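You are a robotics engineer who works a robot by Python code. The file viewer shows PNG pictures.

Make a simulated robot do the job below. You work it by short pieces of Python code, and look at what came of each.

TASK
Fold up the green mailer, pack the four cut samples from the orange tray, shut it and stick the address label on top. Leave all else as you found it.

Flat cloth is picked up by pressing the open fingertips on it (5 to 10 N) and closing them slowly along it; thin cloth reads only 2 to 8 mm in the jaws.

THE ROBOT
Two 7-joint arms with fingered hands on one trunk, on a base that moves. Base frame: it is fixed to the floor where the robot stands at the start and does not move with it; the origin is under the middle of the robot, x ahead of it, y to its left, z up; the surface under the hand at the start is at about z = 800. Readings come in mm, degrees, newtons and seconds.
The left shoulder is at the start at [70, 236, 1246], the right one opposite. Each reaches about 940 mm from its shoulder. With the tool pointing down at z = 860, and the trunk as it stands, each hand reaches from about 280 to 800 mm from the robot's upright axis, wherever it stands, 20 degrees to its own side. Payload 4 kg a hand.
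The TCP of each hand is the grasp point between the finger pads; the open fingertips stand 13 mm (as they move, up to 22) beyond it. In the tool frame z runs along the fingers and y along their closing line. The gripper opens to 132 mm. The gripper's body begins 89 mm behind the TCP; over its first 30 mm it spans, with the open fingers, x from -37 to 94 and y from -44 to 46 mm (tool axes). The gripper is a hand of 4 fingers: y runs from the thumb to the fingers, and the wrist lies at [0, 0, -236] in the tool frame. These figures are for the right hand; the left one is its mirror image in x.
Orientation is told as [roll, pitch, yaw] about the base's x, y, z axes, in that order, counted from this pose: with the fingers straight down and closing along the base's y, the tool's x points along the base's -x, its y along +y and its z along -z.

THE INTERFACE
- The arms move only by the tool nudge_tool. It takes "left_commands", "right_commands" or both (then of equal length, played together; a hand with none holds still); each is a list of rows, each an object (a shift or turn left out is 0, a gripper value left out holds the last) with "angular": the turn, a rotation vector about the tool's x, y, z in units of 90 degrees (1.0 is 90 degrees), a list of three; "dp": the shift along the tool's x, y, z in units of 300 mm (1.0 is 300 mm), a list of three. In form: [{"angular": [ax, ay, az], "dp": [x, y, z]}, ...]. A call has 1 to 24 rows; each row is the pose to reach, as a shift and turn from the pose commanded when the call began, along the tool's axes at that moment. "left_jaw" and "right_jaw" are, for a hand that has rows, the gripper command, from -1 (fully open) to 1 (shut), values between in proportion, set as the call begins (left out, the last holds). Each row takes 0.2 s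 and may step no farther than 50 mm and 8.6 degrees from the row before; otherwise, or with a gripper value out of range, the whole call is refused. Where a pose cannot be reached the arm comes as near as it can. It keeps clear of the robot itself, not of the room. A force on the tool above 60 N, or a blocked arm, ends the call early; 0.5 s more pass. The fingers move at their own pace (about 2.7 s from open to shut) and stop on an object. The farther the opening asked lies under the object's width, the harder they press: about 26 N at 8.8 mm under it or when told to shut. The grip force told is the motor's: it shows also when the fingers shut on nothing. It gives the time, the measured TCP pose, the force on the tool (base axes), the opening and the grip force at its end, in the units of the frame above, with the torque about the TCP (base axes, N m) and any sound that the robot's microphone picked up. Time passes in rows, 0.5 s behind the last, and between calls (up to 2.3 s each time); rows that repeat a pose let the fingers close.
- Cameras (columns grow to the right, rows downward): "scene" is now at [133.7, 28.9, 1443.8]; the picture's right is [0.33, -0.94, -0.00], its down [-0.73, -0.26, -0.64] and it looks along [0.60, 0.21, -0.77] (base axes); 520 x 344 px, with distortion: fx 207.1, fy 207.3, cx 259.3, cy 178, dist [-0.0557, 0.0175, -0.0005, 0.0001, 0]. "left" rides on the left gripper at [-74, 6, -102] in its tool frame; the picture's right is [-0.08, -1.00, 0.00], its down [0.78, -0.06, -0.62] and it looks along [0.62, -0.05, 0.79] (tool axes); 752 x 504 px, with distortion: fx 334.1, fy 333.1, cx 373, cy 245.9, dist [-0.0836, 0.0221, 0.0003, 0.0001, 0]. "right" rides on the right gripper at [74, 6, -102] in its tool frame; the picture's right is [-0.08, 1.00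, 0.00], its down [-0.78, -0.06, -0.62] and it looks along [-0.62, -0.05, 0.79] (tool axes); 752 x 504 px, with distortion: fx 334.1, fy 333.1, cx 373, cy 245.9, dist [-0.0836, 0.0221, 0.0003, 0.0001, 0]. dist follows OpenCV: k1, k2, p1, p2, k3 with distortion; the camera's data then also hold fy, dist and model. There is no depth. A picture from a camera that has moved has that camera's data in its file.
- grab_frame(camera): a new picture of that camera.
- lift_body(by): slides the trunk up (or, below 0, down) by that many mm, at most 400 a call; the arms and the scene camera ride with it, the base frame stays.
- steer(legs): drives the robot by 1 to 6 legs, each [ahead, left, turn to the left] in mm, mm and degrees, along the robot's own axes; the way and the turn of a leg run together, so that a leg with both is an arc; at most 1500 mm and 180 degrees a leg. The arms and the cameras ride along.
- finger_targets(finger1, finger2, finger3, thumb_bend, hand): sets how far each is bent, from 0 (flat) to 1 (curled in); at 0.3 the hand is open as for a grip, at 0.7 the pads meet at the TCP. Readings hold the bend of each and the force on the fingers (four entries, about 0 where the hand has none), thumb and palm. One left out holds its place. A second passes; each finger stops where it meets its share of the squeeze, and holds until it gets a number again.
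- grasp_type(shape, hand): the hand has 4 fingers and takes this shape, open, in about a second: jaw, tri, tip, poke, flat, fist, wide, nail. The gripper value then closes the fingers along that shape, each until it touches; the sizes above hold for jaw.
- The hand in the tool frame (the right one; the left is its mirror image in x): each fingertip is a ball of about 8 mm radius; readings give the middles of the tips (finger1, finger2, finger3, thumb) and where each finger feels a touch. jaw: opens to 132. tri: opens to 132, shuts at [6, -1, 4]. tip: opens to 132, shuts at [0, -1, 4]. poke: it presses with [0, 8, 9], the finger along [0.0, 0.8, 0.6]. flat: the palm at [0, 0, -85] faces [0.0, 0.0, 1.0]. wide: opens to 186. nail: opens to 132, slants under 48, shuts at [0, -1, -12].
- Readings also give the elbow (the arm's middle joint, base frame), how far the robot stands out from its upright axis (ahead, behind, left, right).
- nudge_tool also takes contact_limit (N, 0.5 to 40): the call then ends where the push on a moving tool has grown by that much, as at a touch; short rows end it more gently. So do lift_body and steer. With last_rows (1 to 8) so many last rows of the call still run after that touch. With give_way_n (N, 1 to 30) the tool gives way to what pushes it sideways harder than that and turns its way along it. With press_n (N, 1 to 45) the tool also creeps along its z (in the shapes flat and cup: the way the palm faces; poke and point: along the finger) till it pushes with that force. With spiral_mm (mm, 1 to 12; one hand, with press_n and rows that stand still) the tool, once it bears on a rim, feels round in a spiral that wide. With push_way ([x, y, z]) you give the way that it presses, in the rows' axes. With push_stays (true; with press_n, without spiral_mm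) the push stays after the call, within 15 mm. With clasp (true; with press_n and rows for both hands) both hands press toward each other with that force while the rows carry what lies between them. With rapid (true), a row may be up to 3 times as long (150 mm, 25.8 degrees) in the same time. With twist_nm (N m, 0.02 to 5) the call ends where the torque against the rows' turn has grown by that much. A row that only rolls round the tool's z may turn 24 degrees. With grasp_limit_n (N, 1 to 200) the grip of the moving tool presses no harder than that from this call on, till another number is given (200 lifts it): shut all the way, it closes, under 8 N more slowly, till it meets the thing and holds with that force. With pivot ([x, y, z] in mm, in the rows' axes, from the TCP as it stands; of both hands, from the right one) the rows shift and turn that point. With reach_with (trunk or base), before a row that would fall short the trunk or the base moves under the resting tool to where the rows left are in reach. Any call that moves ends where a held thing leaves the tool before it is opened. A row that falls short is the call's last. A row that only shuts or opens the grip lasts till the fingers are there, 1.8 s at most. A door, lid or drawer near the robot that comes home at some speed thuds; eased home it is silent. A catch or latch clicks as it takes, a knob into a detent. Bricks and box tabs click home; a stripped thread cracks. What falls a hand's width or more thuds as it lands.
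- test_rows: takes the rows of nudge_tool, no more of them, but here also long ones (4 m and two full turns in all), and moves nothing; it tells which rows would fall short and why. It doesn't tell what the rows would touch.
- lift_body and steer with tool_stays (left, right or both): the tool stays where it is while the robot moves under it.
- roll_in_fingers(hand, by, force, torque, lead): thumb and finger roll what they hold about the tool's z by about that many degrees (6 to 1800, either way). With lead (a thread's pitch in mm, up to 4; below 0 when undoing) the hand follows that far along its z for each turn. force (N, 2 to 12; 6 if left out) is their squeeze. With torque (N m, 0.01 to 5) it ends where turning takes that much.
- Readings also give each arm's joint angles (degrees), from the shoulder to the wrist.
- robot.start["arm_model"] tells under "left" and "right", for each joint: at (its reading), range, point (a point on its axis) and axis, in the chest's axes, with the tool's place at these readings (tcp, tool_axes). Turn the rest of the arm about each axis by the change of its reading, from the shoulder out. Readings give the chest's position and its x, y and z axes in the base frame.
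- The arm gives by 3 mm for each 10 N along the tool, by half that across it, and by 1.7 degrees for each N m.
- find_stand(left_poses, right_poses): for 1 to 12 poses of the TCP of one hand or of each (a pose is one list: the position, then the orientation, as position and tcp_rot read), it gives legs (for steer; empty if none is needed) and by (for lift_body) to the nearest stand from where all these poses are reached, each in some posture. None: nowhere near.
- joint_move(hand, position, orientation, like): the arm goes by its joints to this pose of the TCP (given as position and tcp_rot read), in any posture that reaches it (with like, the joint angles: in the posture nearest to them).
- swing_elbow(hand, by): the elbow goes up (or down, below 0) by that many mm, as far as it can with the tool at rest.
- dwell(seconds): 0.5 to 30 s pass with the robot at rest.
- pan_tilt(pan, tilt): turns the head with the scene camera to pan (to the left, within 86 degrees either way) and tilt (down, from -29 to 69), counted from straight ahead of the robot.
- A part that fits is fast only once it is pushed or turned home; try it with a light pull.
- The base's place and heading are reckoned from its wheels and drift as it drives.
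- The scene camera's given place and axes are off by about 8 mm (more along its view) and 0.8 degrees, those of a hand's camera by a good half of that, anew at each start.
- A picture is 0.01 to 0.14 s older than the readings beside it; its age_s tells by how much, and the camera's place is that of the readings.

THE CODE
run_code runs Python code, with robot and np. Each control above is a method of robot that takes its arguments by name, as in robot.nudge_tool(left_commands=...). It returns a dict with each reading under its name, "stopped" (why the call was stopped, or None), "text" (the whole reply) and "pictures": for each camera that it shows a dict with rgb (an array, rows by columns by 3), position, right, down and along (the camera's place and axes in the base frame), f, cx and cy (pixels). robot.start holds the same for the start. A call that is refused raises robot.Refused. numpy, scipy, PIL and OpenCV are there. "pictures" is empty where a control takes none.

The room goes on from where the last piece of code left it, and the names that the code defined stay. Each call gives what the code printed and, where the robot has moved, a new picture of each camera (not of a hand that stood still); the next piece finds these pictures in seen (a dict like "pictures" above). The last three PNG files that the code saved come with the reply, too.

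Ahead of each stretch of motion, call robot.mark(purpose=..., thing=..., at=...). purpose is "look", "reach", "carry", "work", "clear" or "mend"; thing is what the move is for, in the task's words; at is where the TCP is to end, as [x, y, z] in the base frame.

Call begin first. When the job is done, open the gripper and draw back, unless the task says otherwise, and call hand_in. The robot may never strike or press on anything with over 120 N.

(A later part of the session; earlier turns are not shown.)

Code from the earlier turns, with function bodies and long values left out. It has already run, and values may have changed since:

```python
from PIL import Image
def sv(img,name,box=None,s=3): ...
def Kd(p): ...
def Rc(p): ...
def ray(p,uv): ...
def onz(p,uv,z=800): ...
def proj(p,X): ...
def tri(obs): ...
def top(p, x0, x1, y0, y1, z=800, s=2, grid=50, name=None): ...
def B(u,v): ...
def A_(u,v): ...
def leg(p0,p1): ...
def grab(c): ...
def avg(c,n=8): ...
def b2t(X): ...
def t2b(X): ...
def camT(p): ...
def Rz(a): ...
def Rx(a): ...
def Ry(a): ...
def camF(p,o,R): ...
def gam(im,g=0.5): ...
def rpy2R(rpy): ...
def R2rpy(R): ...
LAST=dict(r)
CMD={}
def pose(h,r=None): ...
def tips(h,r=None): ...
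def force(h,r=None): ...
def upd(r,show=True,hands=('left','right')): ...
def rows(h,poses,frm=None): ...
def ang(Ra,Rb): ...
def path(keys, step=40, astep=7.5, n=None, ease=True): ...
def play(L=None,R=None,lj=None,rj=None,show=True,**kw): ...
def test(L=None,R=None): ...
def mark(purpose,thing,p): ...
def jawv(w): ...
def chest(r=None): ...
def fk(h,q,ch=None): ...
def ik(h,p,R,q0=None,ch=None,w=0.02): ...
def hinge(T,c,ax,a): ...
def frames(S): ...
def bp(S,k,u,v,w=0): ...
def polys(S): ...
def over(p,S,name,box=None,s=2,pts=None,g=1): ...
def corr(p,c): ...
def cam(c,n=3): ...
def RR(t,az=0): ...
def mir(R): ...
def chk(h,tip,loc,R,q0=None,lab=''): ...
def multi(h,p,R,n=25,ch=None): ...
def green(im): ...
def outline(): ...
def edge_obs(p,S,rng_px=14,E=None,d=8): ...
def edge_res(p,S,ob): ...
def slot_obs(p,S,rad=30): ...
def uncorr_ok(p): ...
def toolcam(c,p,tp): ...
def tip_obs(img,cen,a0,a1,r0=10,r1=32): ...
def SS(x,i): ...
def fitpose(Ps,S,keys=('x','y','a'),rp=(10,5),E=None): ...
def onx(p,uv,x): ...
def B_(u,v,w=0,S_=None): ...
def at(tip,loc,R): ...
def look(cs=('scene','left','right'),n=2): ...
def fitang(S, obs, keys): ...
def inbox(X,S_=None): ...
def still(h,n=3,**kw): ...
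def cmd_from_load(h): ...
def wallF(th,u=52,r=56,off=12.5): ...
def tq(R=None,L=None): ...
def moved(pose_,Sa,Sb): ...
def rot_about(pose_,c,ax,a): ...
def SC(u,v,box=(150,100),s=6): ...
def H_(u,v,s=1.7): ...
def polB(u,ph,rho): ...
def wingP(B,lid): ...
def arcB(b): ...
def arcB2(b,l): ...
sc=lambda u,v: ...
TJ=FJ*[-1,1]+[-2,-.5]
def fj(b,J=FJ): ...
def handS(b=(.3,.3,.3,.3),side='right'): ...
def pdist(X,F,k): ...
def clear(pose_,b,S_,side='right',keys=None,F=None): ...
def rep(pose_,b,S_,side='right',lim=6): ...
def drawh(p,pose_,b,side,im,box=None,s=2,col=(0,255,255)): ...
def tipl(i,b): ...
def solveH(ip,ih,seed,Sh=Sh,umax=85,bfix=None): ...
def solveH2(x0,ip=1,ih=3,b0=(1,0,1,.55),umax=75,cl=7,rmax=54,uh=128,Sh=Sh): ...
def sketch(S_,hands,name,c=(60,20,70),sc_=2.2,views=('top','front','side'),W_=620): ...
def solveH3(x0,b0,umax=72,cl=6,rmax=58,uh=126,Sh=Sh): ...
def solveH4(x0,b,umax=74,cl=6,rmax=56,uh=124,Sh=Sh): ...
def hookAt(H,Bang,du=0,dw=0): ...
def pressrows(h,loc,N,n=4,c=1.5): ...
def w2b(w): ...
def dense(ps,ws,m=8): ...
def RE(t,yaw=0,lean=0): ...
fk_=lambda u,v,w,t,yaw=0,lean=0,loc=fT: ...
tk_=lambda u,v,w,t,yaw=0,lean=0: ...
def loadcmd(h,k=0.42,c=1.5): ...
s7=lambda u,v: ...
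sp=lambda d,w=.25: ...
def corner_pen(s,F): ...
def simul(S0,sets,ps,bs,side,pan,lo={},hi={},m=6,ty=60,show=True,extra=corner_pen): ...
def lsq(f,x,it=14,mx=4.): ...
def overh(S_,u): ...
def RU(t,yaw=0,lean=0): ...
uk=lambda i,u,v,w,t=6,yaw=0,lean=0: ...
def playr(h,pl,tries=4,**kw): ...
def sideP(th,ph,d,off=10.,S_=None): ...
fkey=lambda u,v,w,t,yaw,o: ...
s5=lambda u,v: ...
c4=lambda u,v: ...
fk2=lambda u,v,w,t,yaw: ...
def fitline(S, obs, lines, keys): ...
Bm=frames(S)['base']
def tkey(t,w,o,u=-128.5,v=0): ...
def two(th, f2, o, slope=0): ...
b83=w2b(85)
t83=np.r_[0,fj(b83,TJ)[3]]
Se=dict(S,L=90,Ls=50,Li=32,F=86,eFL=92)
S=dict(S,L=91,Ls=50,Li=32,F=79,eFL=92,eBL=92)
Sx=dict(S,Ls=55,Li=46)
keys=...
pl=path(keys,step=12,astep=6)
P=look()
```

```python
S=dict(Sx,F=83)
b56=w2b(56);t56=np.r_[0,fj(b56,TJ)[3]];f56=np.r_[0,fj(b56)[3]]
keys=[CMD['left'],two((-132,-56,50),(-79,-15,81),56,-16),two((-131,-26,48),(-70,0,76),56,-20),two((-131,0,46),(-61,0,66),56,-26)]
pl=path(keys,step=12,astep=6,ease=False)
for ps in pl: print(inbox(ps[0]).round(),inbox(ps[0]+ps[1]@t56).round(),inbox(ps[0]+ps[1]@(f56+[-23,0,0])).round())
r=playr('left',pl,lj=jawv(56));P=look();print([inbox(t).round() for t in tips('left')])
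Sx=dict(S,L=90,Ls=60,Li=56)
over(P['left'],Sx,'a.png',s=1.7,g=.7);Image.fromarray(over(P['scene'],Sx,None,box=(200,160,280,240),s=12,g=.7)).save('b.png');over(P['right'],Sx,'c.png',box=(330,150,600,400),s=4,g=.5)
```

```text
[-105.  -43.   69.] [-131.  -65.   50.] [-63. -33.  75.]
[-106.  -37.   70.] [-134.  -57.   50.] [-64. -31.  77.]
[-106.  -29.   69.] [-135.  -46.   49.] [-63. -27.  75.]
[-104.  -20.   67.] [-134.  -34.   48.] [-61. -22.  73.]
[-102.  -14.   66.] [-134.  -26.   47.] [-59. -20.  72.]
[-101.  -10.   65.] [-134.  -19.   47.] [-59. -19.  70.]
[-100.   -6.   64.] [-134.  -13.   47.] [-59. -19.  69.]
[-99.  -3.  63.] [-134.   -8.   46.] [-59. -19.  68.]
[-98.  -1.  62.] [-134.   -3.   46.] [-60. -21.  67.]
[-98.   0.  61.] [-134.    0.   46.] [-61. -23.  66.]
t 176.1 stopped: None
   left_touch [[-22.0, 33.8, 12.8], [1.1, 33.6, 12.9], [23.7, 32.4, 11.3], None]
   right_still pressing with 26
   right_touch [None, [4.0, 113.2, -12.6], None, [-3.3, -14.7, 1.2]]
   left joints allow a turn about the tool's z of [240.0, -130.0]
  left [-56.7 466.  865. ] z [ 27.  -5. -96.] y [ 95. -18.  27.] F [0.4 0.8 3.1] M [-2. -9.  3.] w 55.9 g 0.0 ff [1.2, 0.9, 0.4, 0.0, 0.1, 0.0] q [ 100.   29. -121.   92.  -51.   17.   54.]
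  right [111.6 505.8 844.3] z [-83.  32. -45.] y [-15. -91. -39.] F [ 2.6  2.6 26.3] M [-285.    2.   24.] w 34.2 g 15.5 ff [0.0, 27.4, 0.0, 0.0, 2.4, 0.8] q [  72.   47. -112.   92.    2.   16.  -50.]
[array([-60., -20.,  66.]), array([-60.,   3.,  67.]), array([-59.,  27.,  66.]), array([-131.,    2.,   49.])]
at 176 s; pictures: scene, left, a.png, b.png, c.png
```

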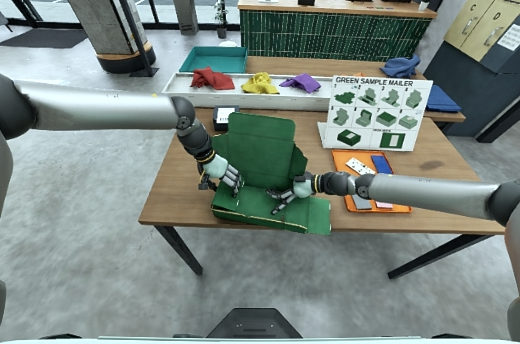

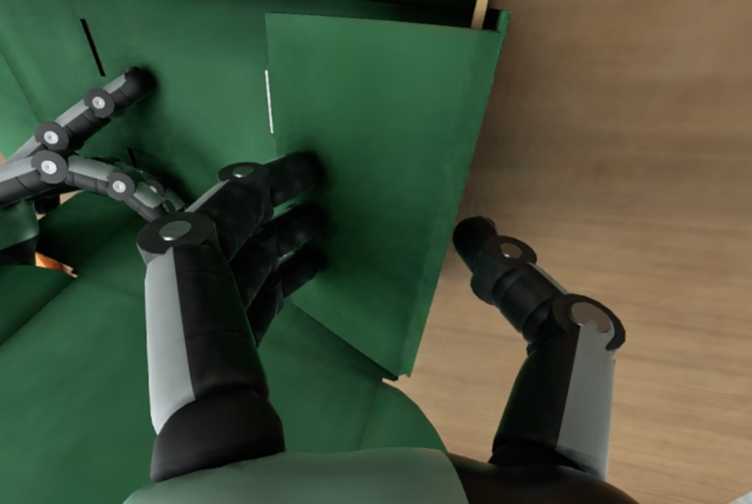

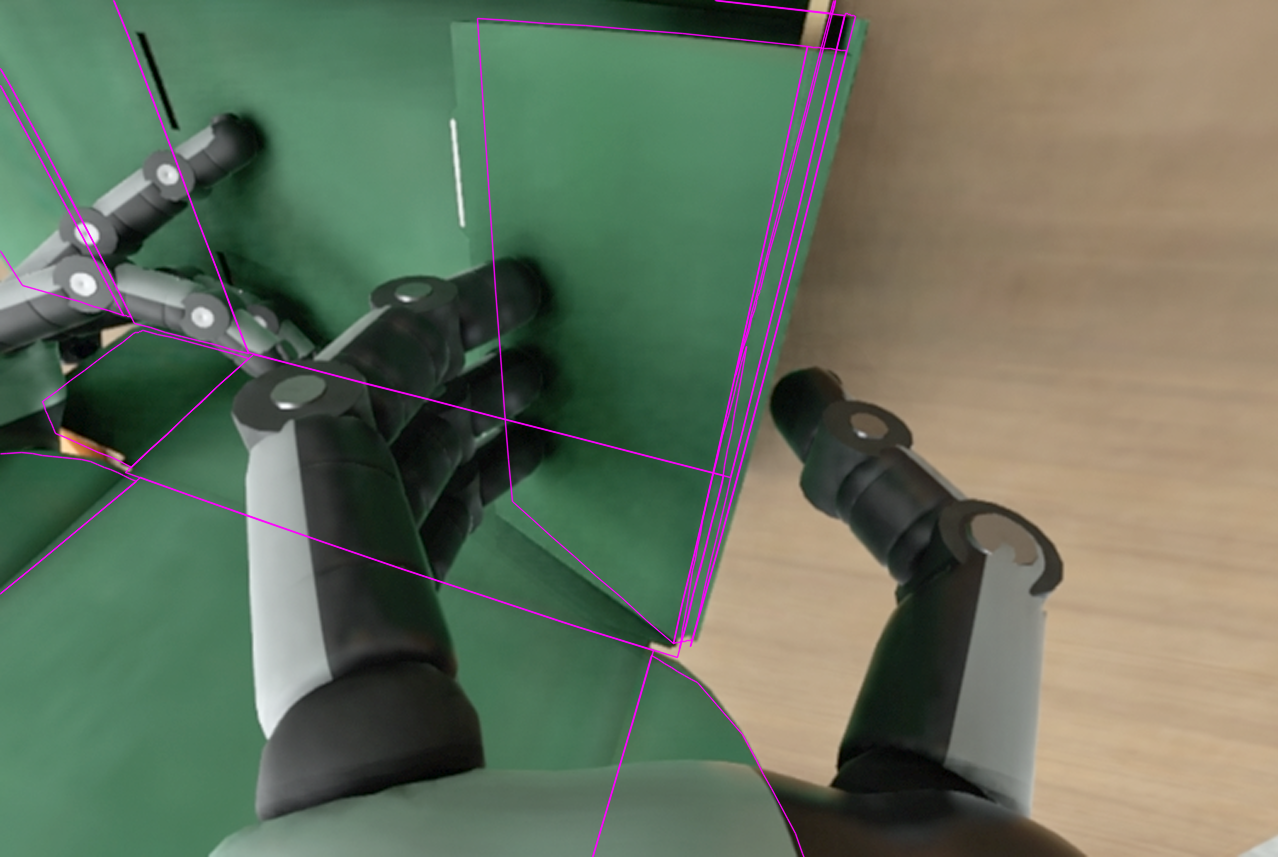

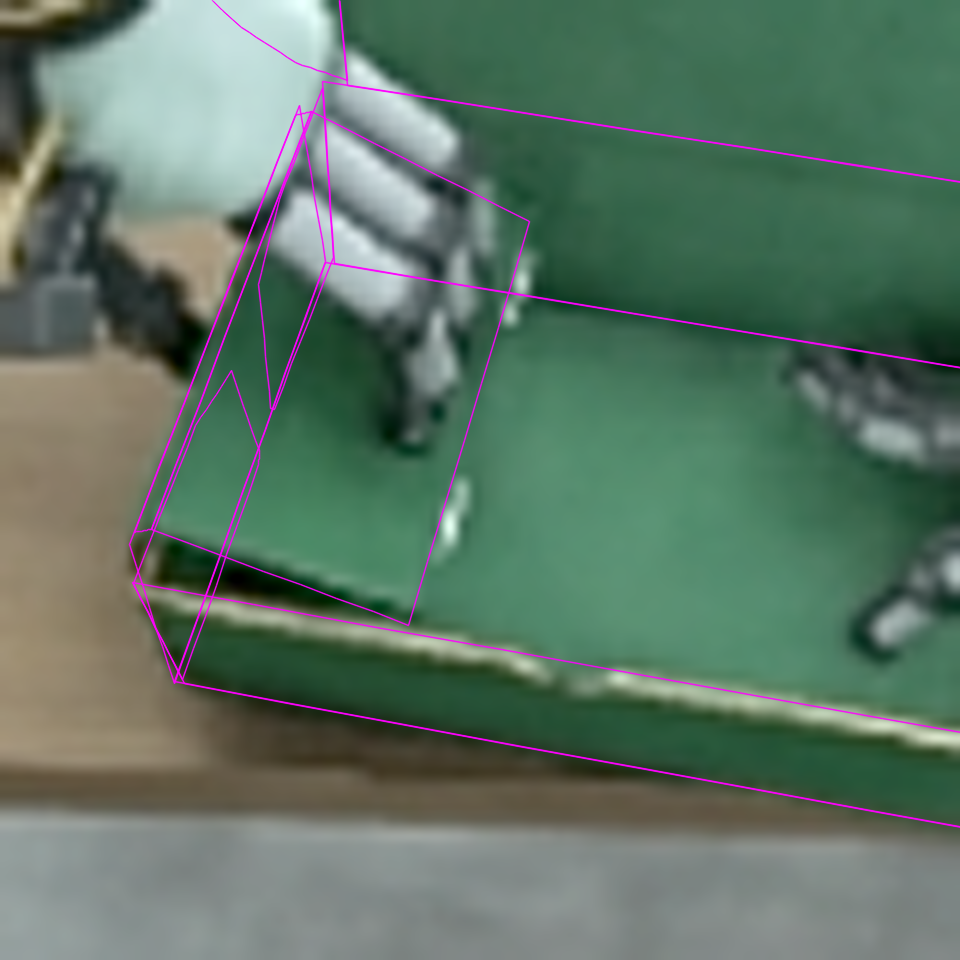

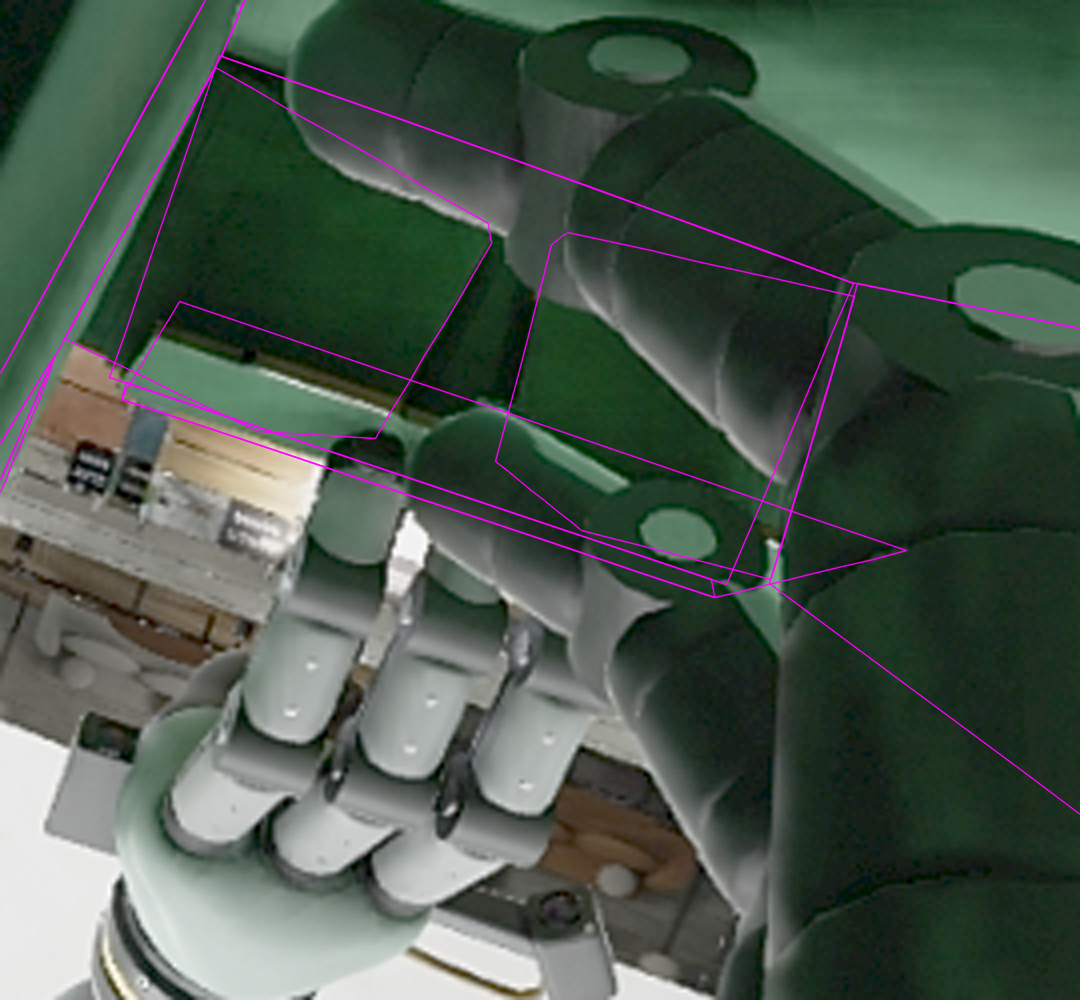

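```python
pl=[tkey(9,46,40,-131),tkey(4,43,28,-130),tkey(0,41,17,-129.5),tkey(0,40,8,-129)];pl+= [pl[-1]]*3
print([inbox(p[0]).round(1) for p in pl[:4]],ang(CMD['left'][1],pl[0][1]))
r=playr('left',pl,lj=1,grasp_limit_n=26);P=look();print([inbox(t).round() for t in tips('left')])
print([l for l in r['text'].split('\n') if 'sound' in l or 'click' in l or 'hear' in l])
Sx=dict(S,L=90,Ls=90,Li=90)
over(P['left'],Sx,'a.png',s=1.7,g=.7);Image.fromarray(over(P['scene'],Sx,None,box=(200,160,280,240),s=12,g=.7)).save('b.png');over(P['right'],Sx,'c.png',box=(330,150,600,400),s=4,g=.5)
```

```text
[array([-101.3,    0. ,   55.3]), array([-105.8,    0. ,   49.2]), array([-110.7,   -0. ,   45.5]), array([-114.8,    0. ,   44.5])] 6.945395900922854
t 177.9 stopped: None
   left_mean force [4.41, -0.04, 8.2]
   left_touch [[-22.3, 35.4, 9.0], [0.0, 36.0, 10.2], [23.3, 36.6, 9.5], None]
   right_mean force [1.53, 3.78, 26.62]
   right_still pressing with 26
   right_touch [None, [2.8, 113.7, -12.0], None, [-4.2, -14.4, 0.2]]
   left joints allow a turn about the tool's z of [240.0, -120.0]
  left [-73.5 468.1 852.9] z [   1.    0. -100.] y [ 98. -18.   1.] F [ 3.9 -0.9  8.3] M [ -4. -27.  -1.] w 42.8 g 0.1 ff [3.0, 2.5, 2.6, 0.0, 0.0, 0.0] q [ 101.   20. -124.   91.  -60.   10.   59.]
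  right [111.6 505.5 844.3] z [-83.  32. -45.] y [-15. -91. -39.] F [ 2.7  2.5 27.2] M [-278.    1.   24.] w 34.2 g 14.9 ff [0.1, 27.2, 0.0, 0.0, 2.3, 0.8] q [  72.   47. -112.   92.    2.   16.  -50.]
[array([-72., -21.,  45.]), array([-72.,   2.,  44.]), array([-73.,  25.,  44.]), array([-132.,    1.,   46.])]
[]
at 178 s; pictures: scene, left, a.png, b.png, c.png
```

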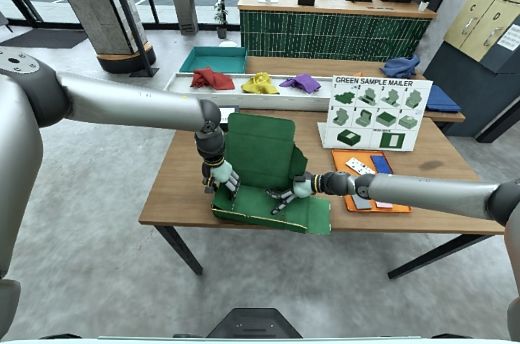

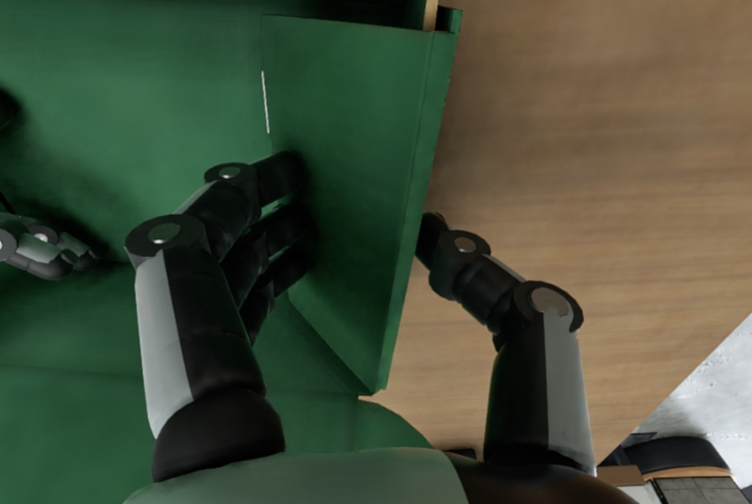

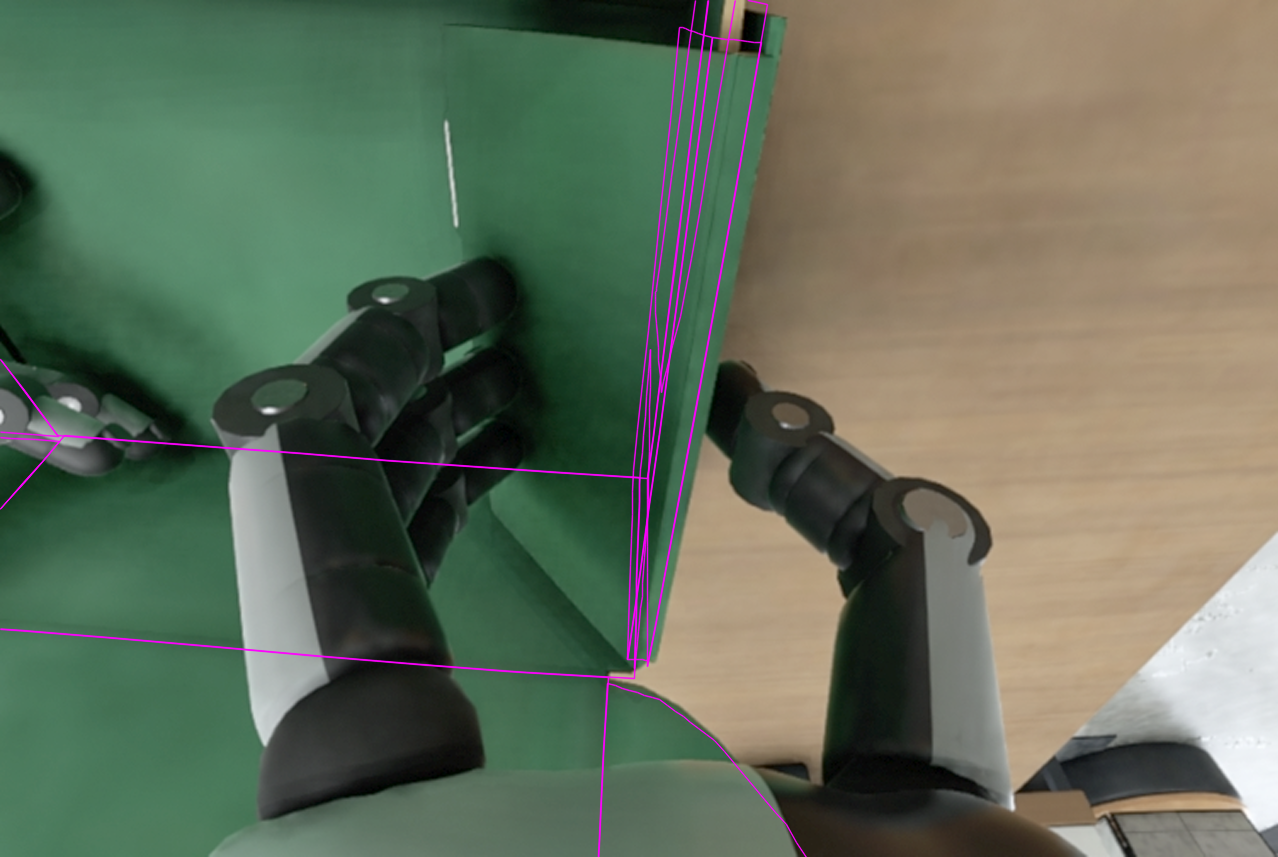

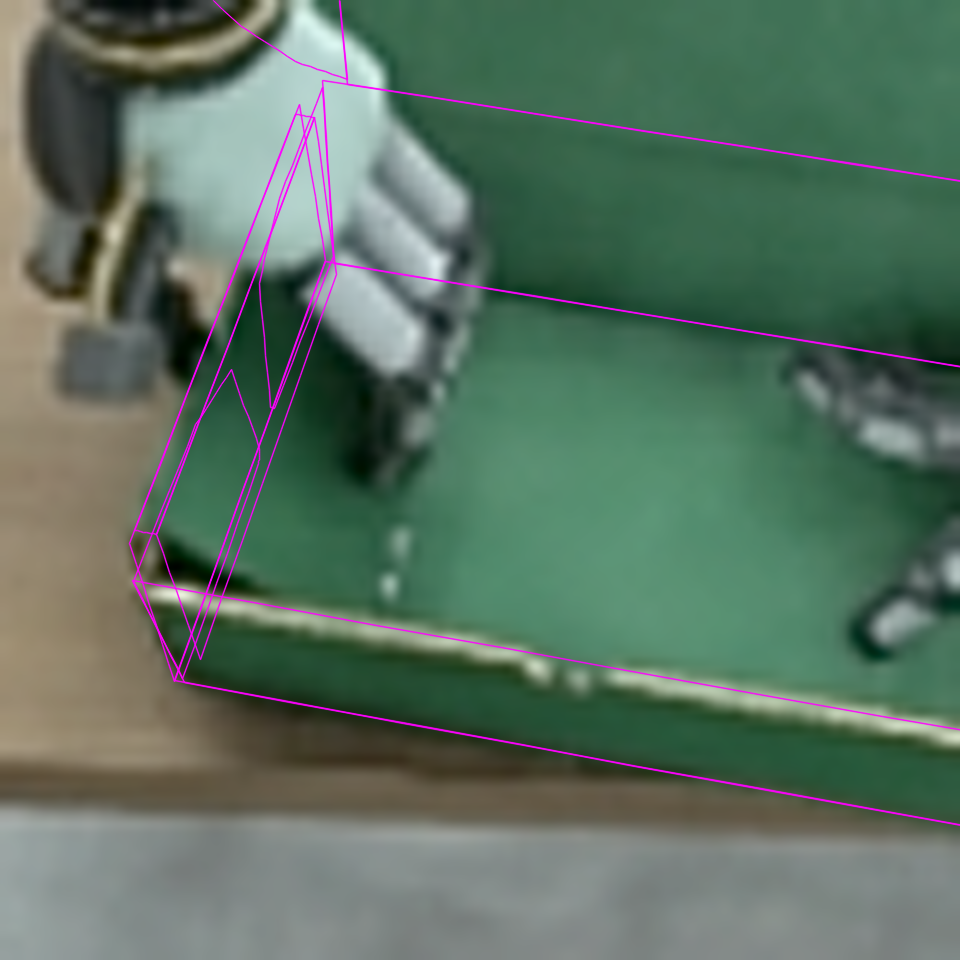

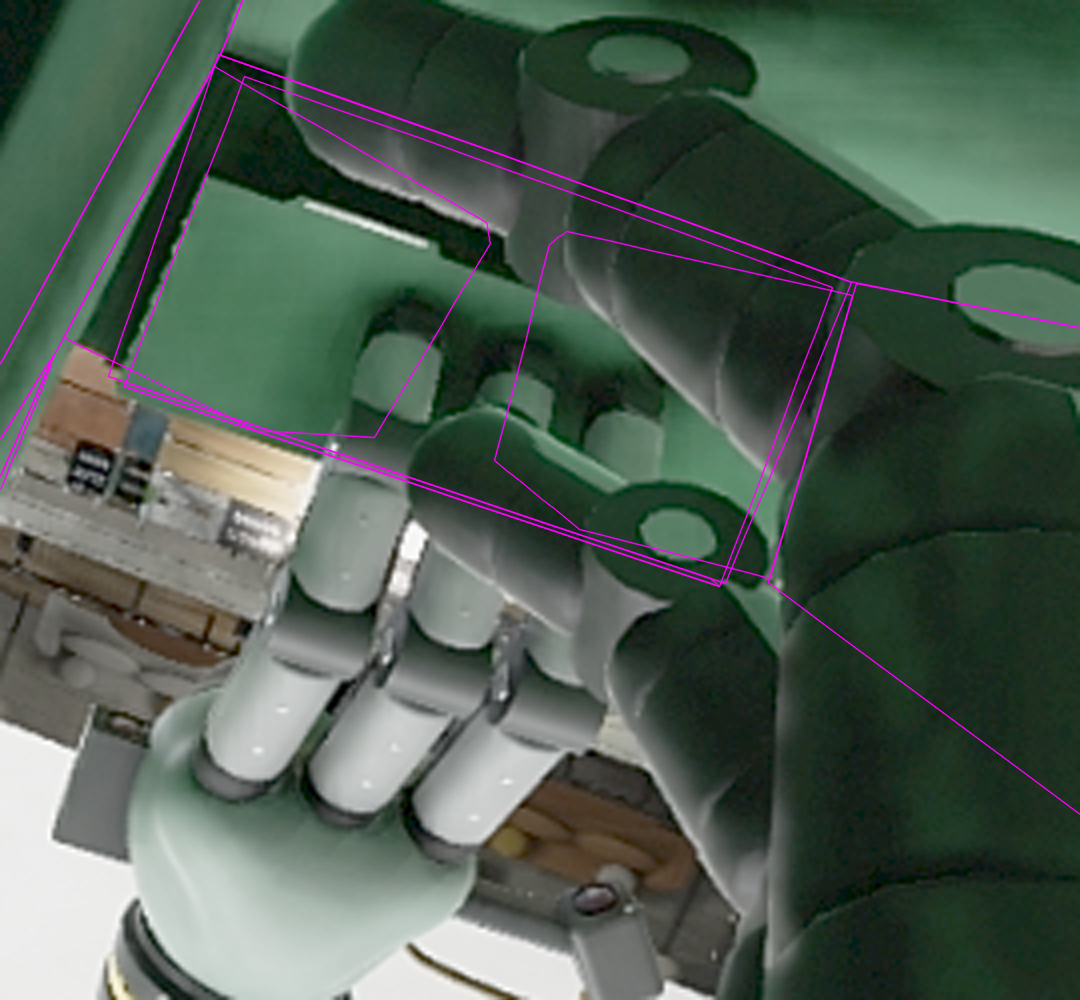

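```python
r=playr('left',[CMD['left']]*5,lj=1);P=look();print([inbox(t).round() for t in tips('left')],r['left_bend'])
print([l for l in r['text'].split('\n') if 'sound' in l or 'click' in l or 'hear' in l])
over(P['left'],Sx,'a.png',s=1.7,g=.7);Image.fromarray(over(P['left'],None,None,box=(380,0,500,80),s=10,g=.6)).save('b.png');over(P['right'],Sx,'c.png',box=(330,150,600,400),s=4,g=.5)
```

```text
t 179.2 stopped: None
   left_mean force [2.24, 0.21, 6.99]
   left_touch [[-23.7, 36.3, 8.9], [0.3, 36.1, 8.7], [23.2, 35.9, 8.7], [0.4, -7.2, 3.1]]
   right_mean force [2.37, 3.29, 26.11]
   right_still pressing with 26
   right_touch [None, [3.8, 113.3, -11.7], None, [-3.9, -15.4, 0.3]]
   left joints allow a turn about the tool's z of [240.0, -120.0]
  left [-74.7 467.8 853.5] z [   1.    0. -100.] y [ 98. -19.   1.] F [ 2.2 -0.3  7.4] M [-10. -28.   3.] w 39.3 g 4.9 ff [3.2, 3.0, 2.4, 0.1, 3.0, 0.0] q [ 101.   20. -124.   91.  -60.   10.   59.]
  right [111.6 505.5 844.3] z [-83.  32. -45.] y [-15. -91. -39.] F [ 1.9  3.6 27. ] M [-276.    1.   26.] w 34.2 g 15.1 ff [0.0, 26.9, 0.0, 0.1, 2.4, 0.9] q [  72.   47. -112.   92.    2.   16.  -50.]
[array([-73., -21.,  45.]), array([-73.,   1.,  45.]), array([-72.,  24.,  45.]), array([-129.,    1.,   47.])] [0.5, 0.5, 0.5, 0.66]
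[]
at 179 s; pictures: scene, a.png, b.png, c.png
```

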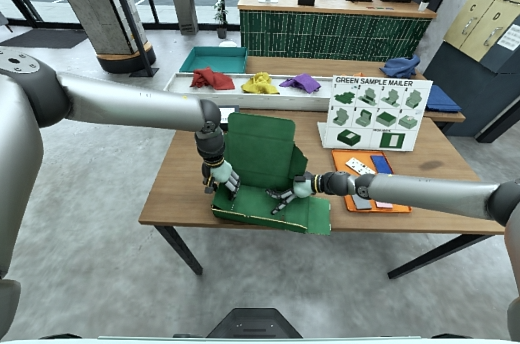

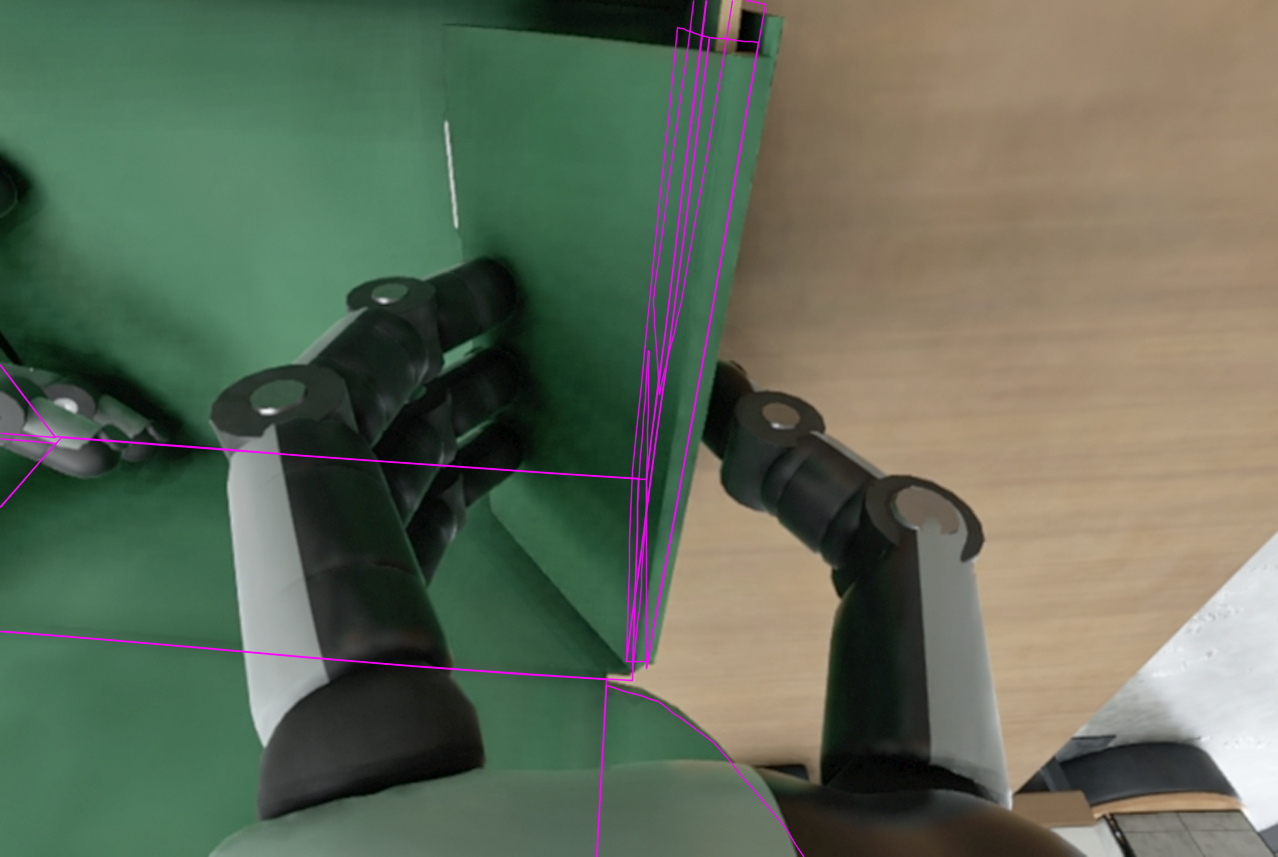

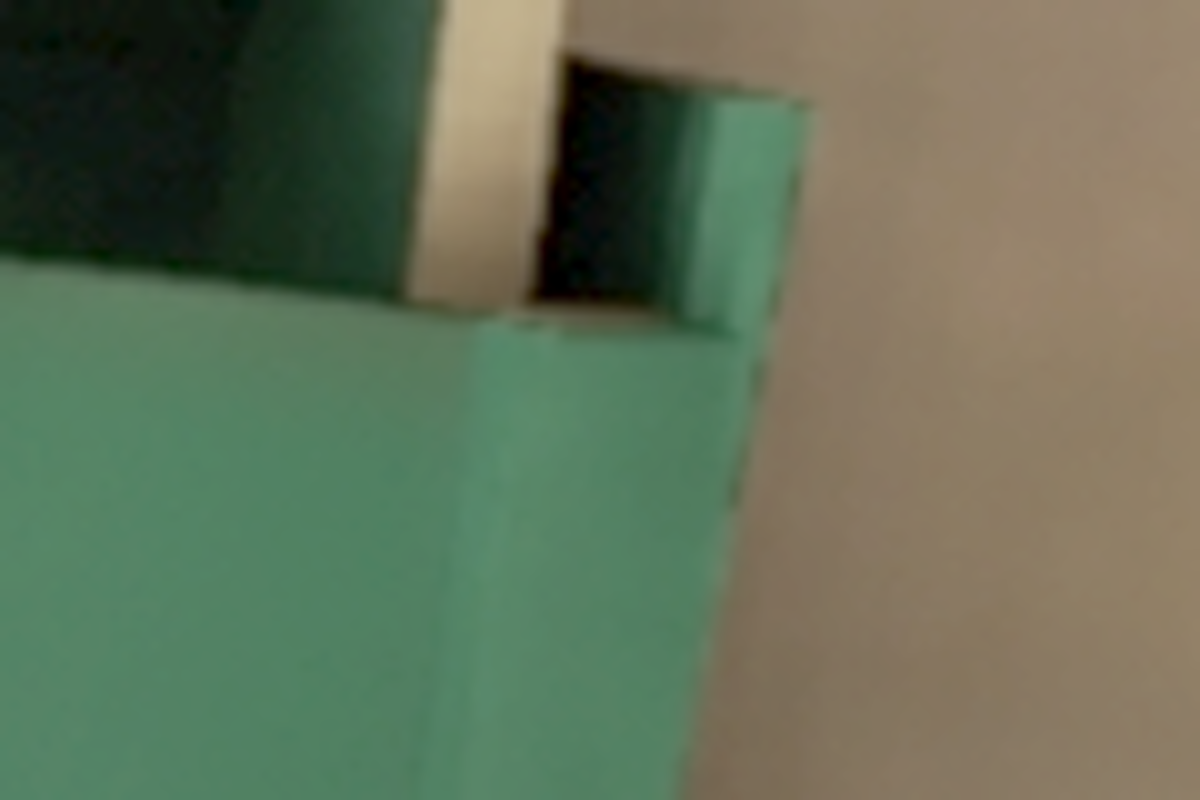

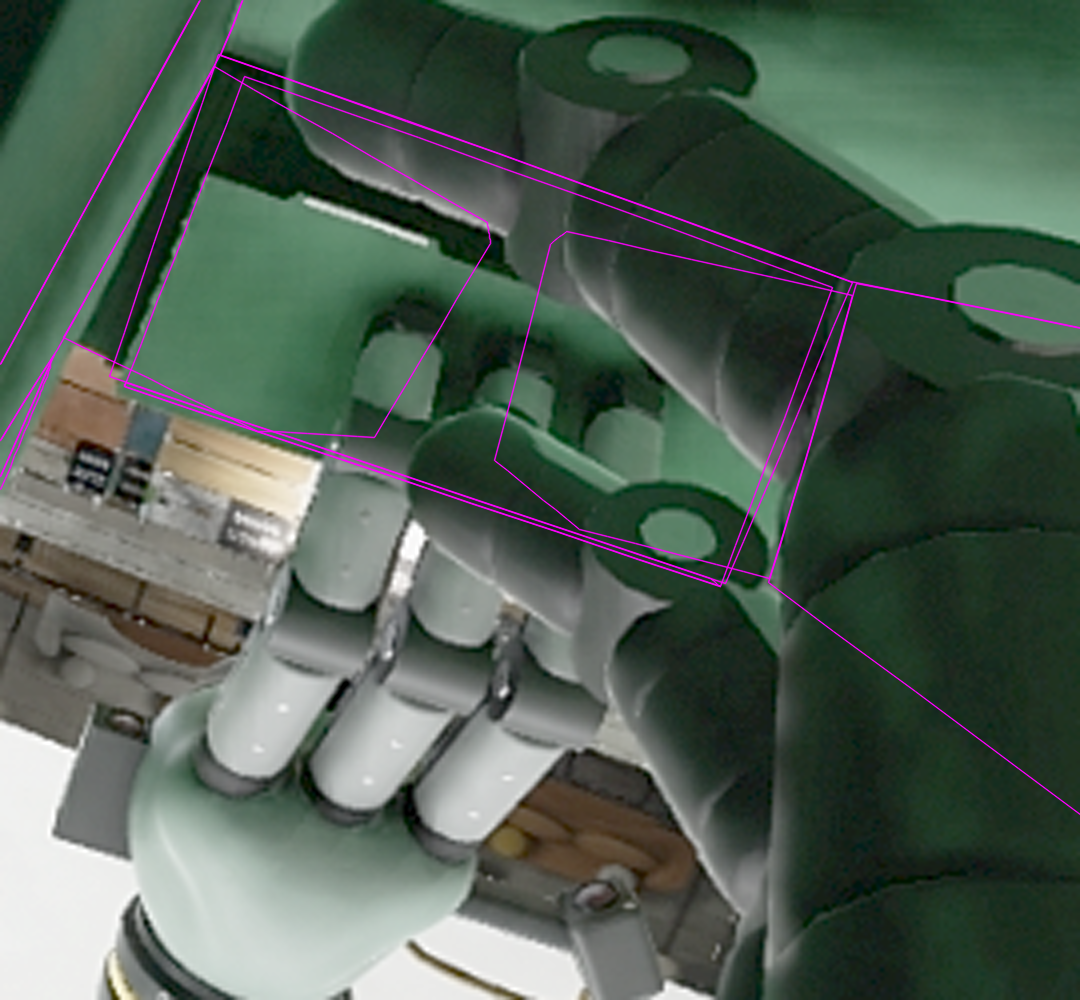

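```python
uax=Bm[:3,0];p,R=CMD['left']
r=playr('left',[(p+uax*2.5,R),(p+uax*5,R)]+[(p+uax*5,R)]*3,lj=1);P=look();print([inbox(t).round() for t in tips('left')],r['left_bend'])
print([l for l in r['text'].split('\n') if 'sound' in l or 'click' in l or 'hear' in l])
over(P['left'],Sx,'a.png',s=1.7,g=.7);Image.fromarray(over(P['left'],None,None,box=(380,0,500,80),s=10,g=.6)).save('b.png');over(P['right'],Sx,'c.png',box=(330,150,600,400),s=4,g=.5)
```

```text
t 180.3 stopped: None
   left_mean force [-1.71, -0.02, 7.38]
   left_touch [[-23.0, 34.4, 9.6], [-0.8, 35.4, 8.6], [23.2, 34.8, 9.0], [0.6, -8.1, 2.9]]
   right_mean force [3.24, 3.75, 26.68]
   right_still pressing with 26
   right_touch [None, [3.9, 113.1, -12.0], None, [-4.2, -15.1, 0.0]]
   left joints allow a turn about the tool's z of [240.0, -120.0]
  left [-71.4 468.7 852. ] z [  -0.    0. -100.] y [ 98. -18.  -0.] F [-1.8 -0.3  7.8] M [ -6. -25.  -2.] w 39.4 g 5.0 ff [2.6, 2.5, 1.9, 0.0, 5.2, 0.1] q [ 101.   20. -124.   90.  -60.   10.   60.]
  right [111.6 505.6 844.3] z [-83.  32. -45.] y [-14. -91. -39.] F [ 3.3  2.9 26.5] M [-279.    4.   26.] w 34.2 g 15.1 ff [0.0, 27.1, 0.0, 0.0, 2.4, 0.9] q [  72.   47. -112.   92.    2.   16.  -50.]
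[array([-71., -19.,  43.]), array([-71.,   3.,  43.]), array([-71.,  26.,  43.]), array([-127.,    3.,   45.])] [0.51, 0.51, 0.51, 0.65]
[]
at 180 s; pictures: scene, a.png, b.png, c.png
```

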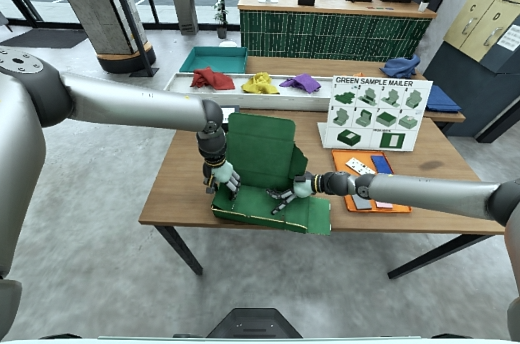

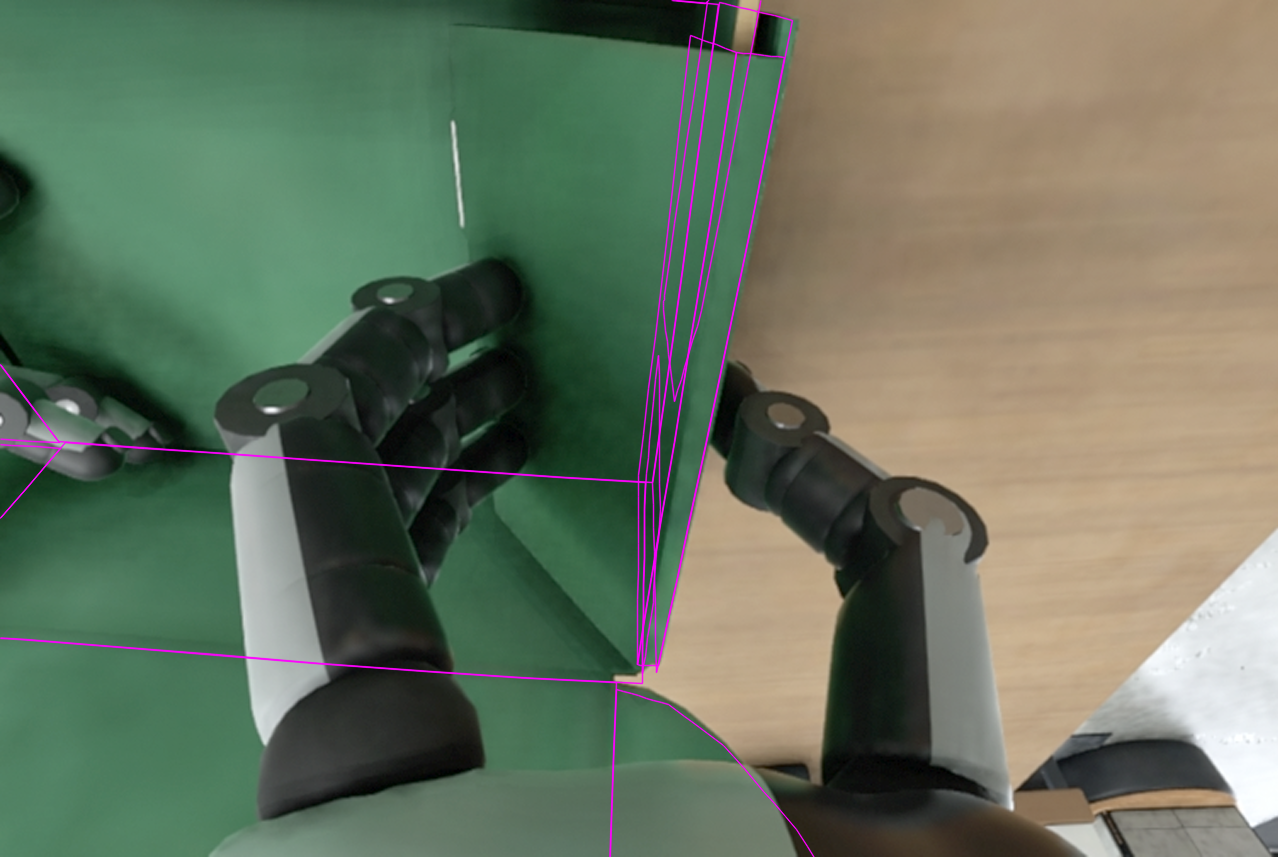

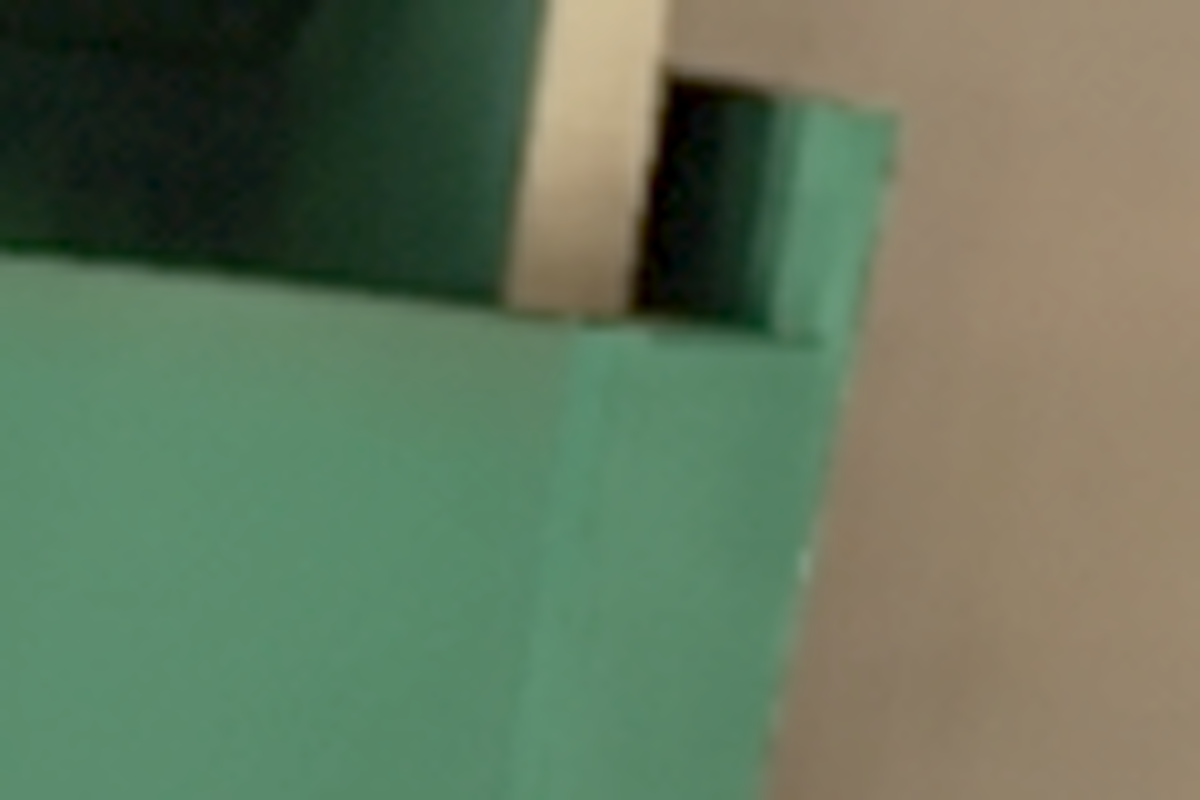

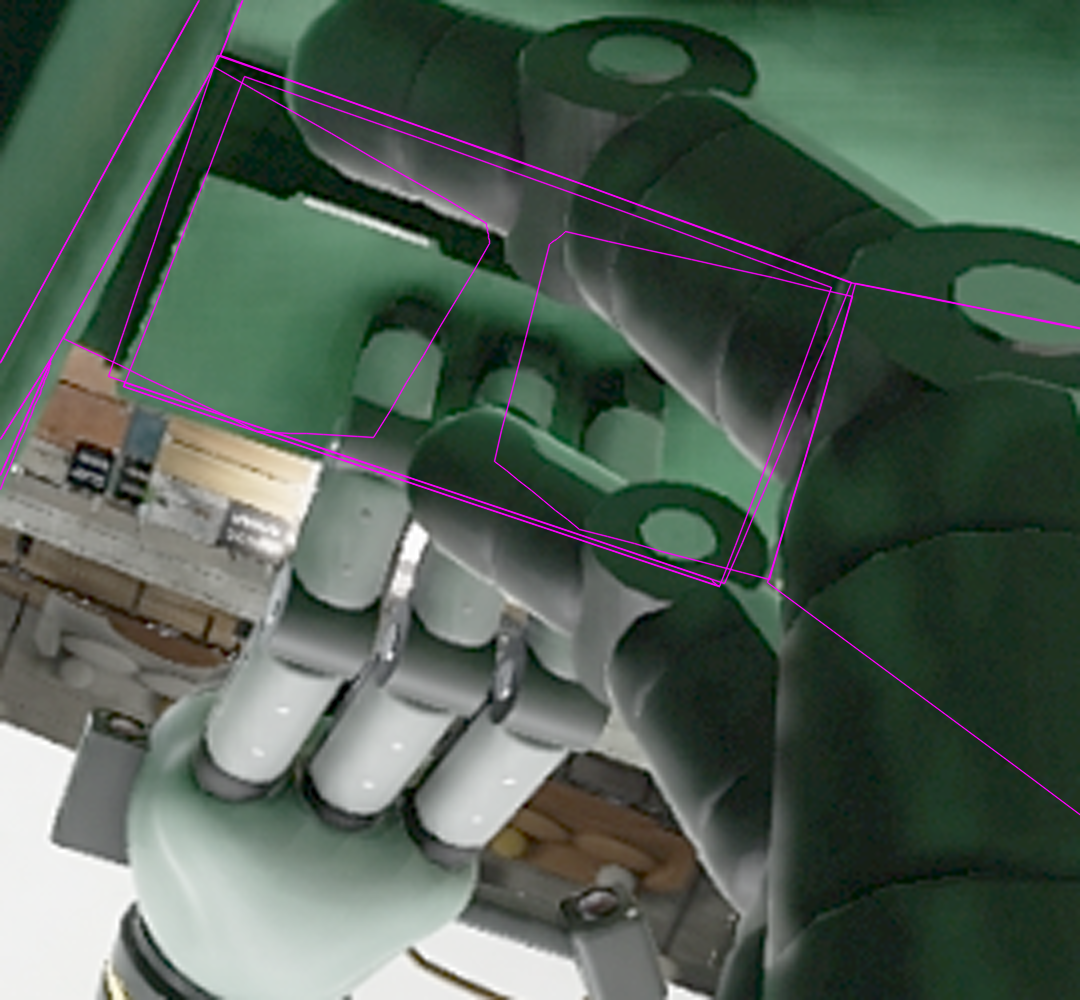

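```python
print(LAST['right_bend'],LAST['right_fingertips'])
mark('work','back wall of the green mailer',pose('right')[0])
r=robot.finger_targets(thumb_bend=.73,hand='right');upd(r);print(r['right_bend'],[inbox(t).round() for t in tips('right')],[inbox(t).round() for t in tips('left')])
print([l for l in r['text'].split('\n') if 'sound' in l or 'click' in l or 'hear' in l])
P=look();over(P['left'],Sx,'a.png',s=1.7,g=.7);Image.fromarray(over(P['left'],None,None,box=(380,0,500,80),s=10,g=.6)).save('b.png');over(P['right'],Sx,'c.png',box=(330,150,600,400),s=4,g=.5)
```

```text
[0.62, 0.0, 0.55, 0.61] [[22.7, 21.7, 5.0], [0.5, 104.1, -14.2], [-22.8, 31.7, 5.4], [-0.1, -22.0, 1.8]]
t 181.2 stopped: None
   left_mean force [-2.01, -0.56, 7.28]
   left_touch [[-22.9, 34.8, 8.4], [0.1, 34.9, 8.1], [22.4, 35.0, 9.7], [-0.6, -8.6, 2.9]]
   right_mean force [3.32, 4.23, 26.91]
   right_touch [None, [3.8, 113.6, -14.0], None, [-3.6, -10.1, 3.3]]
  left [-71.2 468.7 851.9] z [  -0.    0. -100.] y [ 98. -18.  -0.] F [-2.3  1.   7.7] M [ -5. -19.  -3.] w 39.3 g 6.4 ff [2.7, 2.5, 1.9, 0.0, 5.5, 0.0] q [ 101.   20. -124.   90.  -60.   10.   60.]
  right [111.2 507.  845.9] z [-83.  34. -44.] y [-16. -91. -40.] F [ 5.6  2.9 27.8] M [-259.   23.   -9.] w 29.3 g 17.4 ff [0.0, 25.6, 0.0, 0.0, 6.7, 2.4] q [  72.   48. -112.   93.    3.   15.  -50.]
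[0.62, 0.0, 0.55, 0.67] [array([68., 63., 13.]), array([ 76., -25.,   8.]), array([47., 38., 46.]), array([57., 91., 46.])] [array([-71., -19.,  43.]), array([-72.,   3.,  43.]), array([-71.,  26.,  43.]), array([-127.,    3.,   45.])]
[]
at 181 s; pictures: scene, right, a.png, b.png, c.png
```

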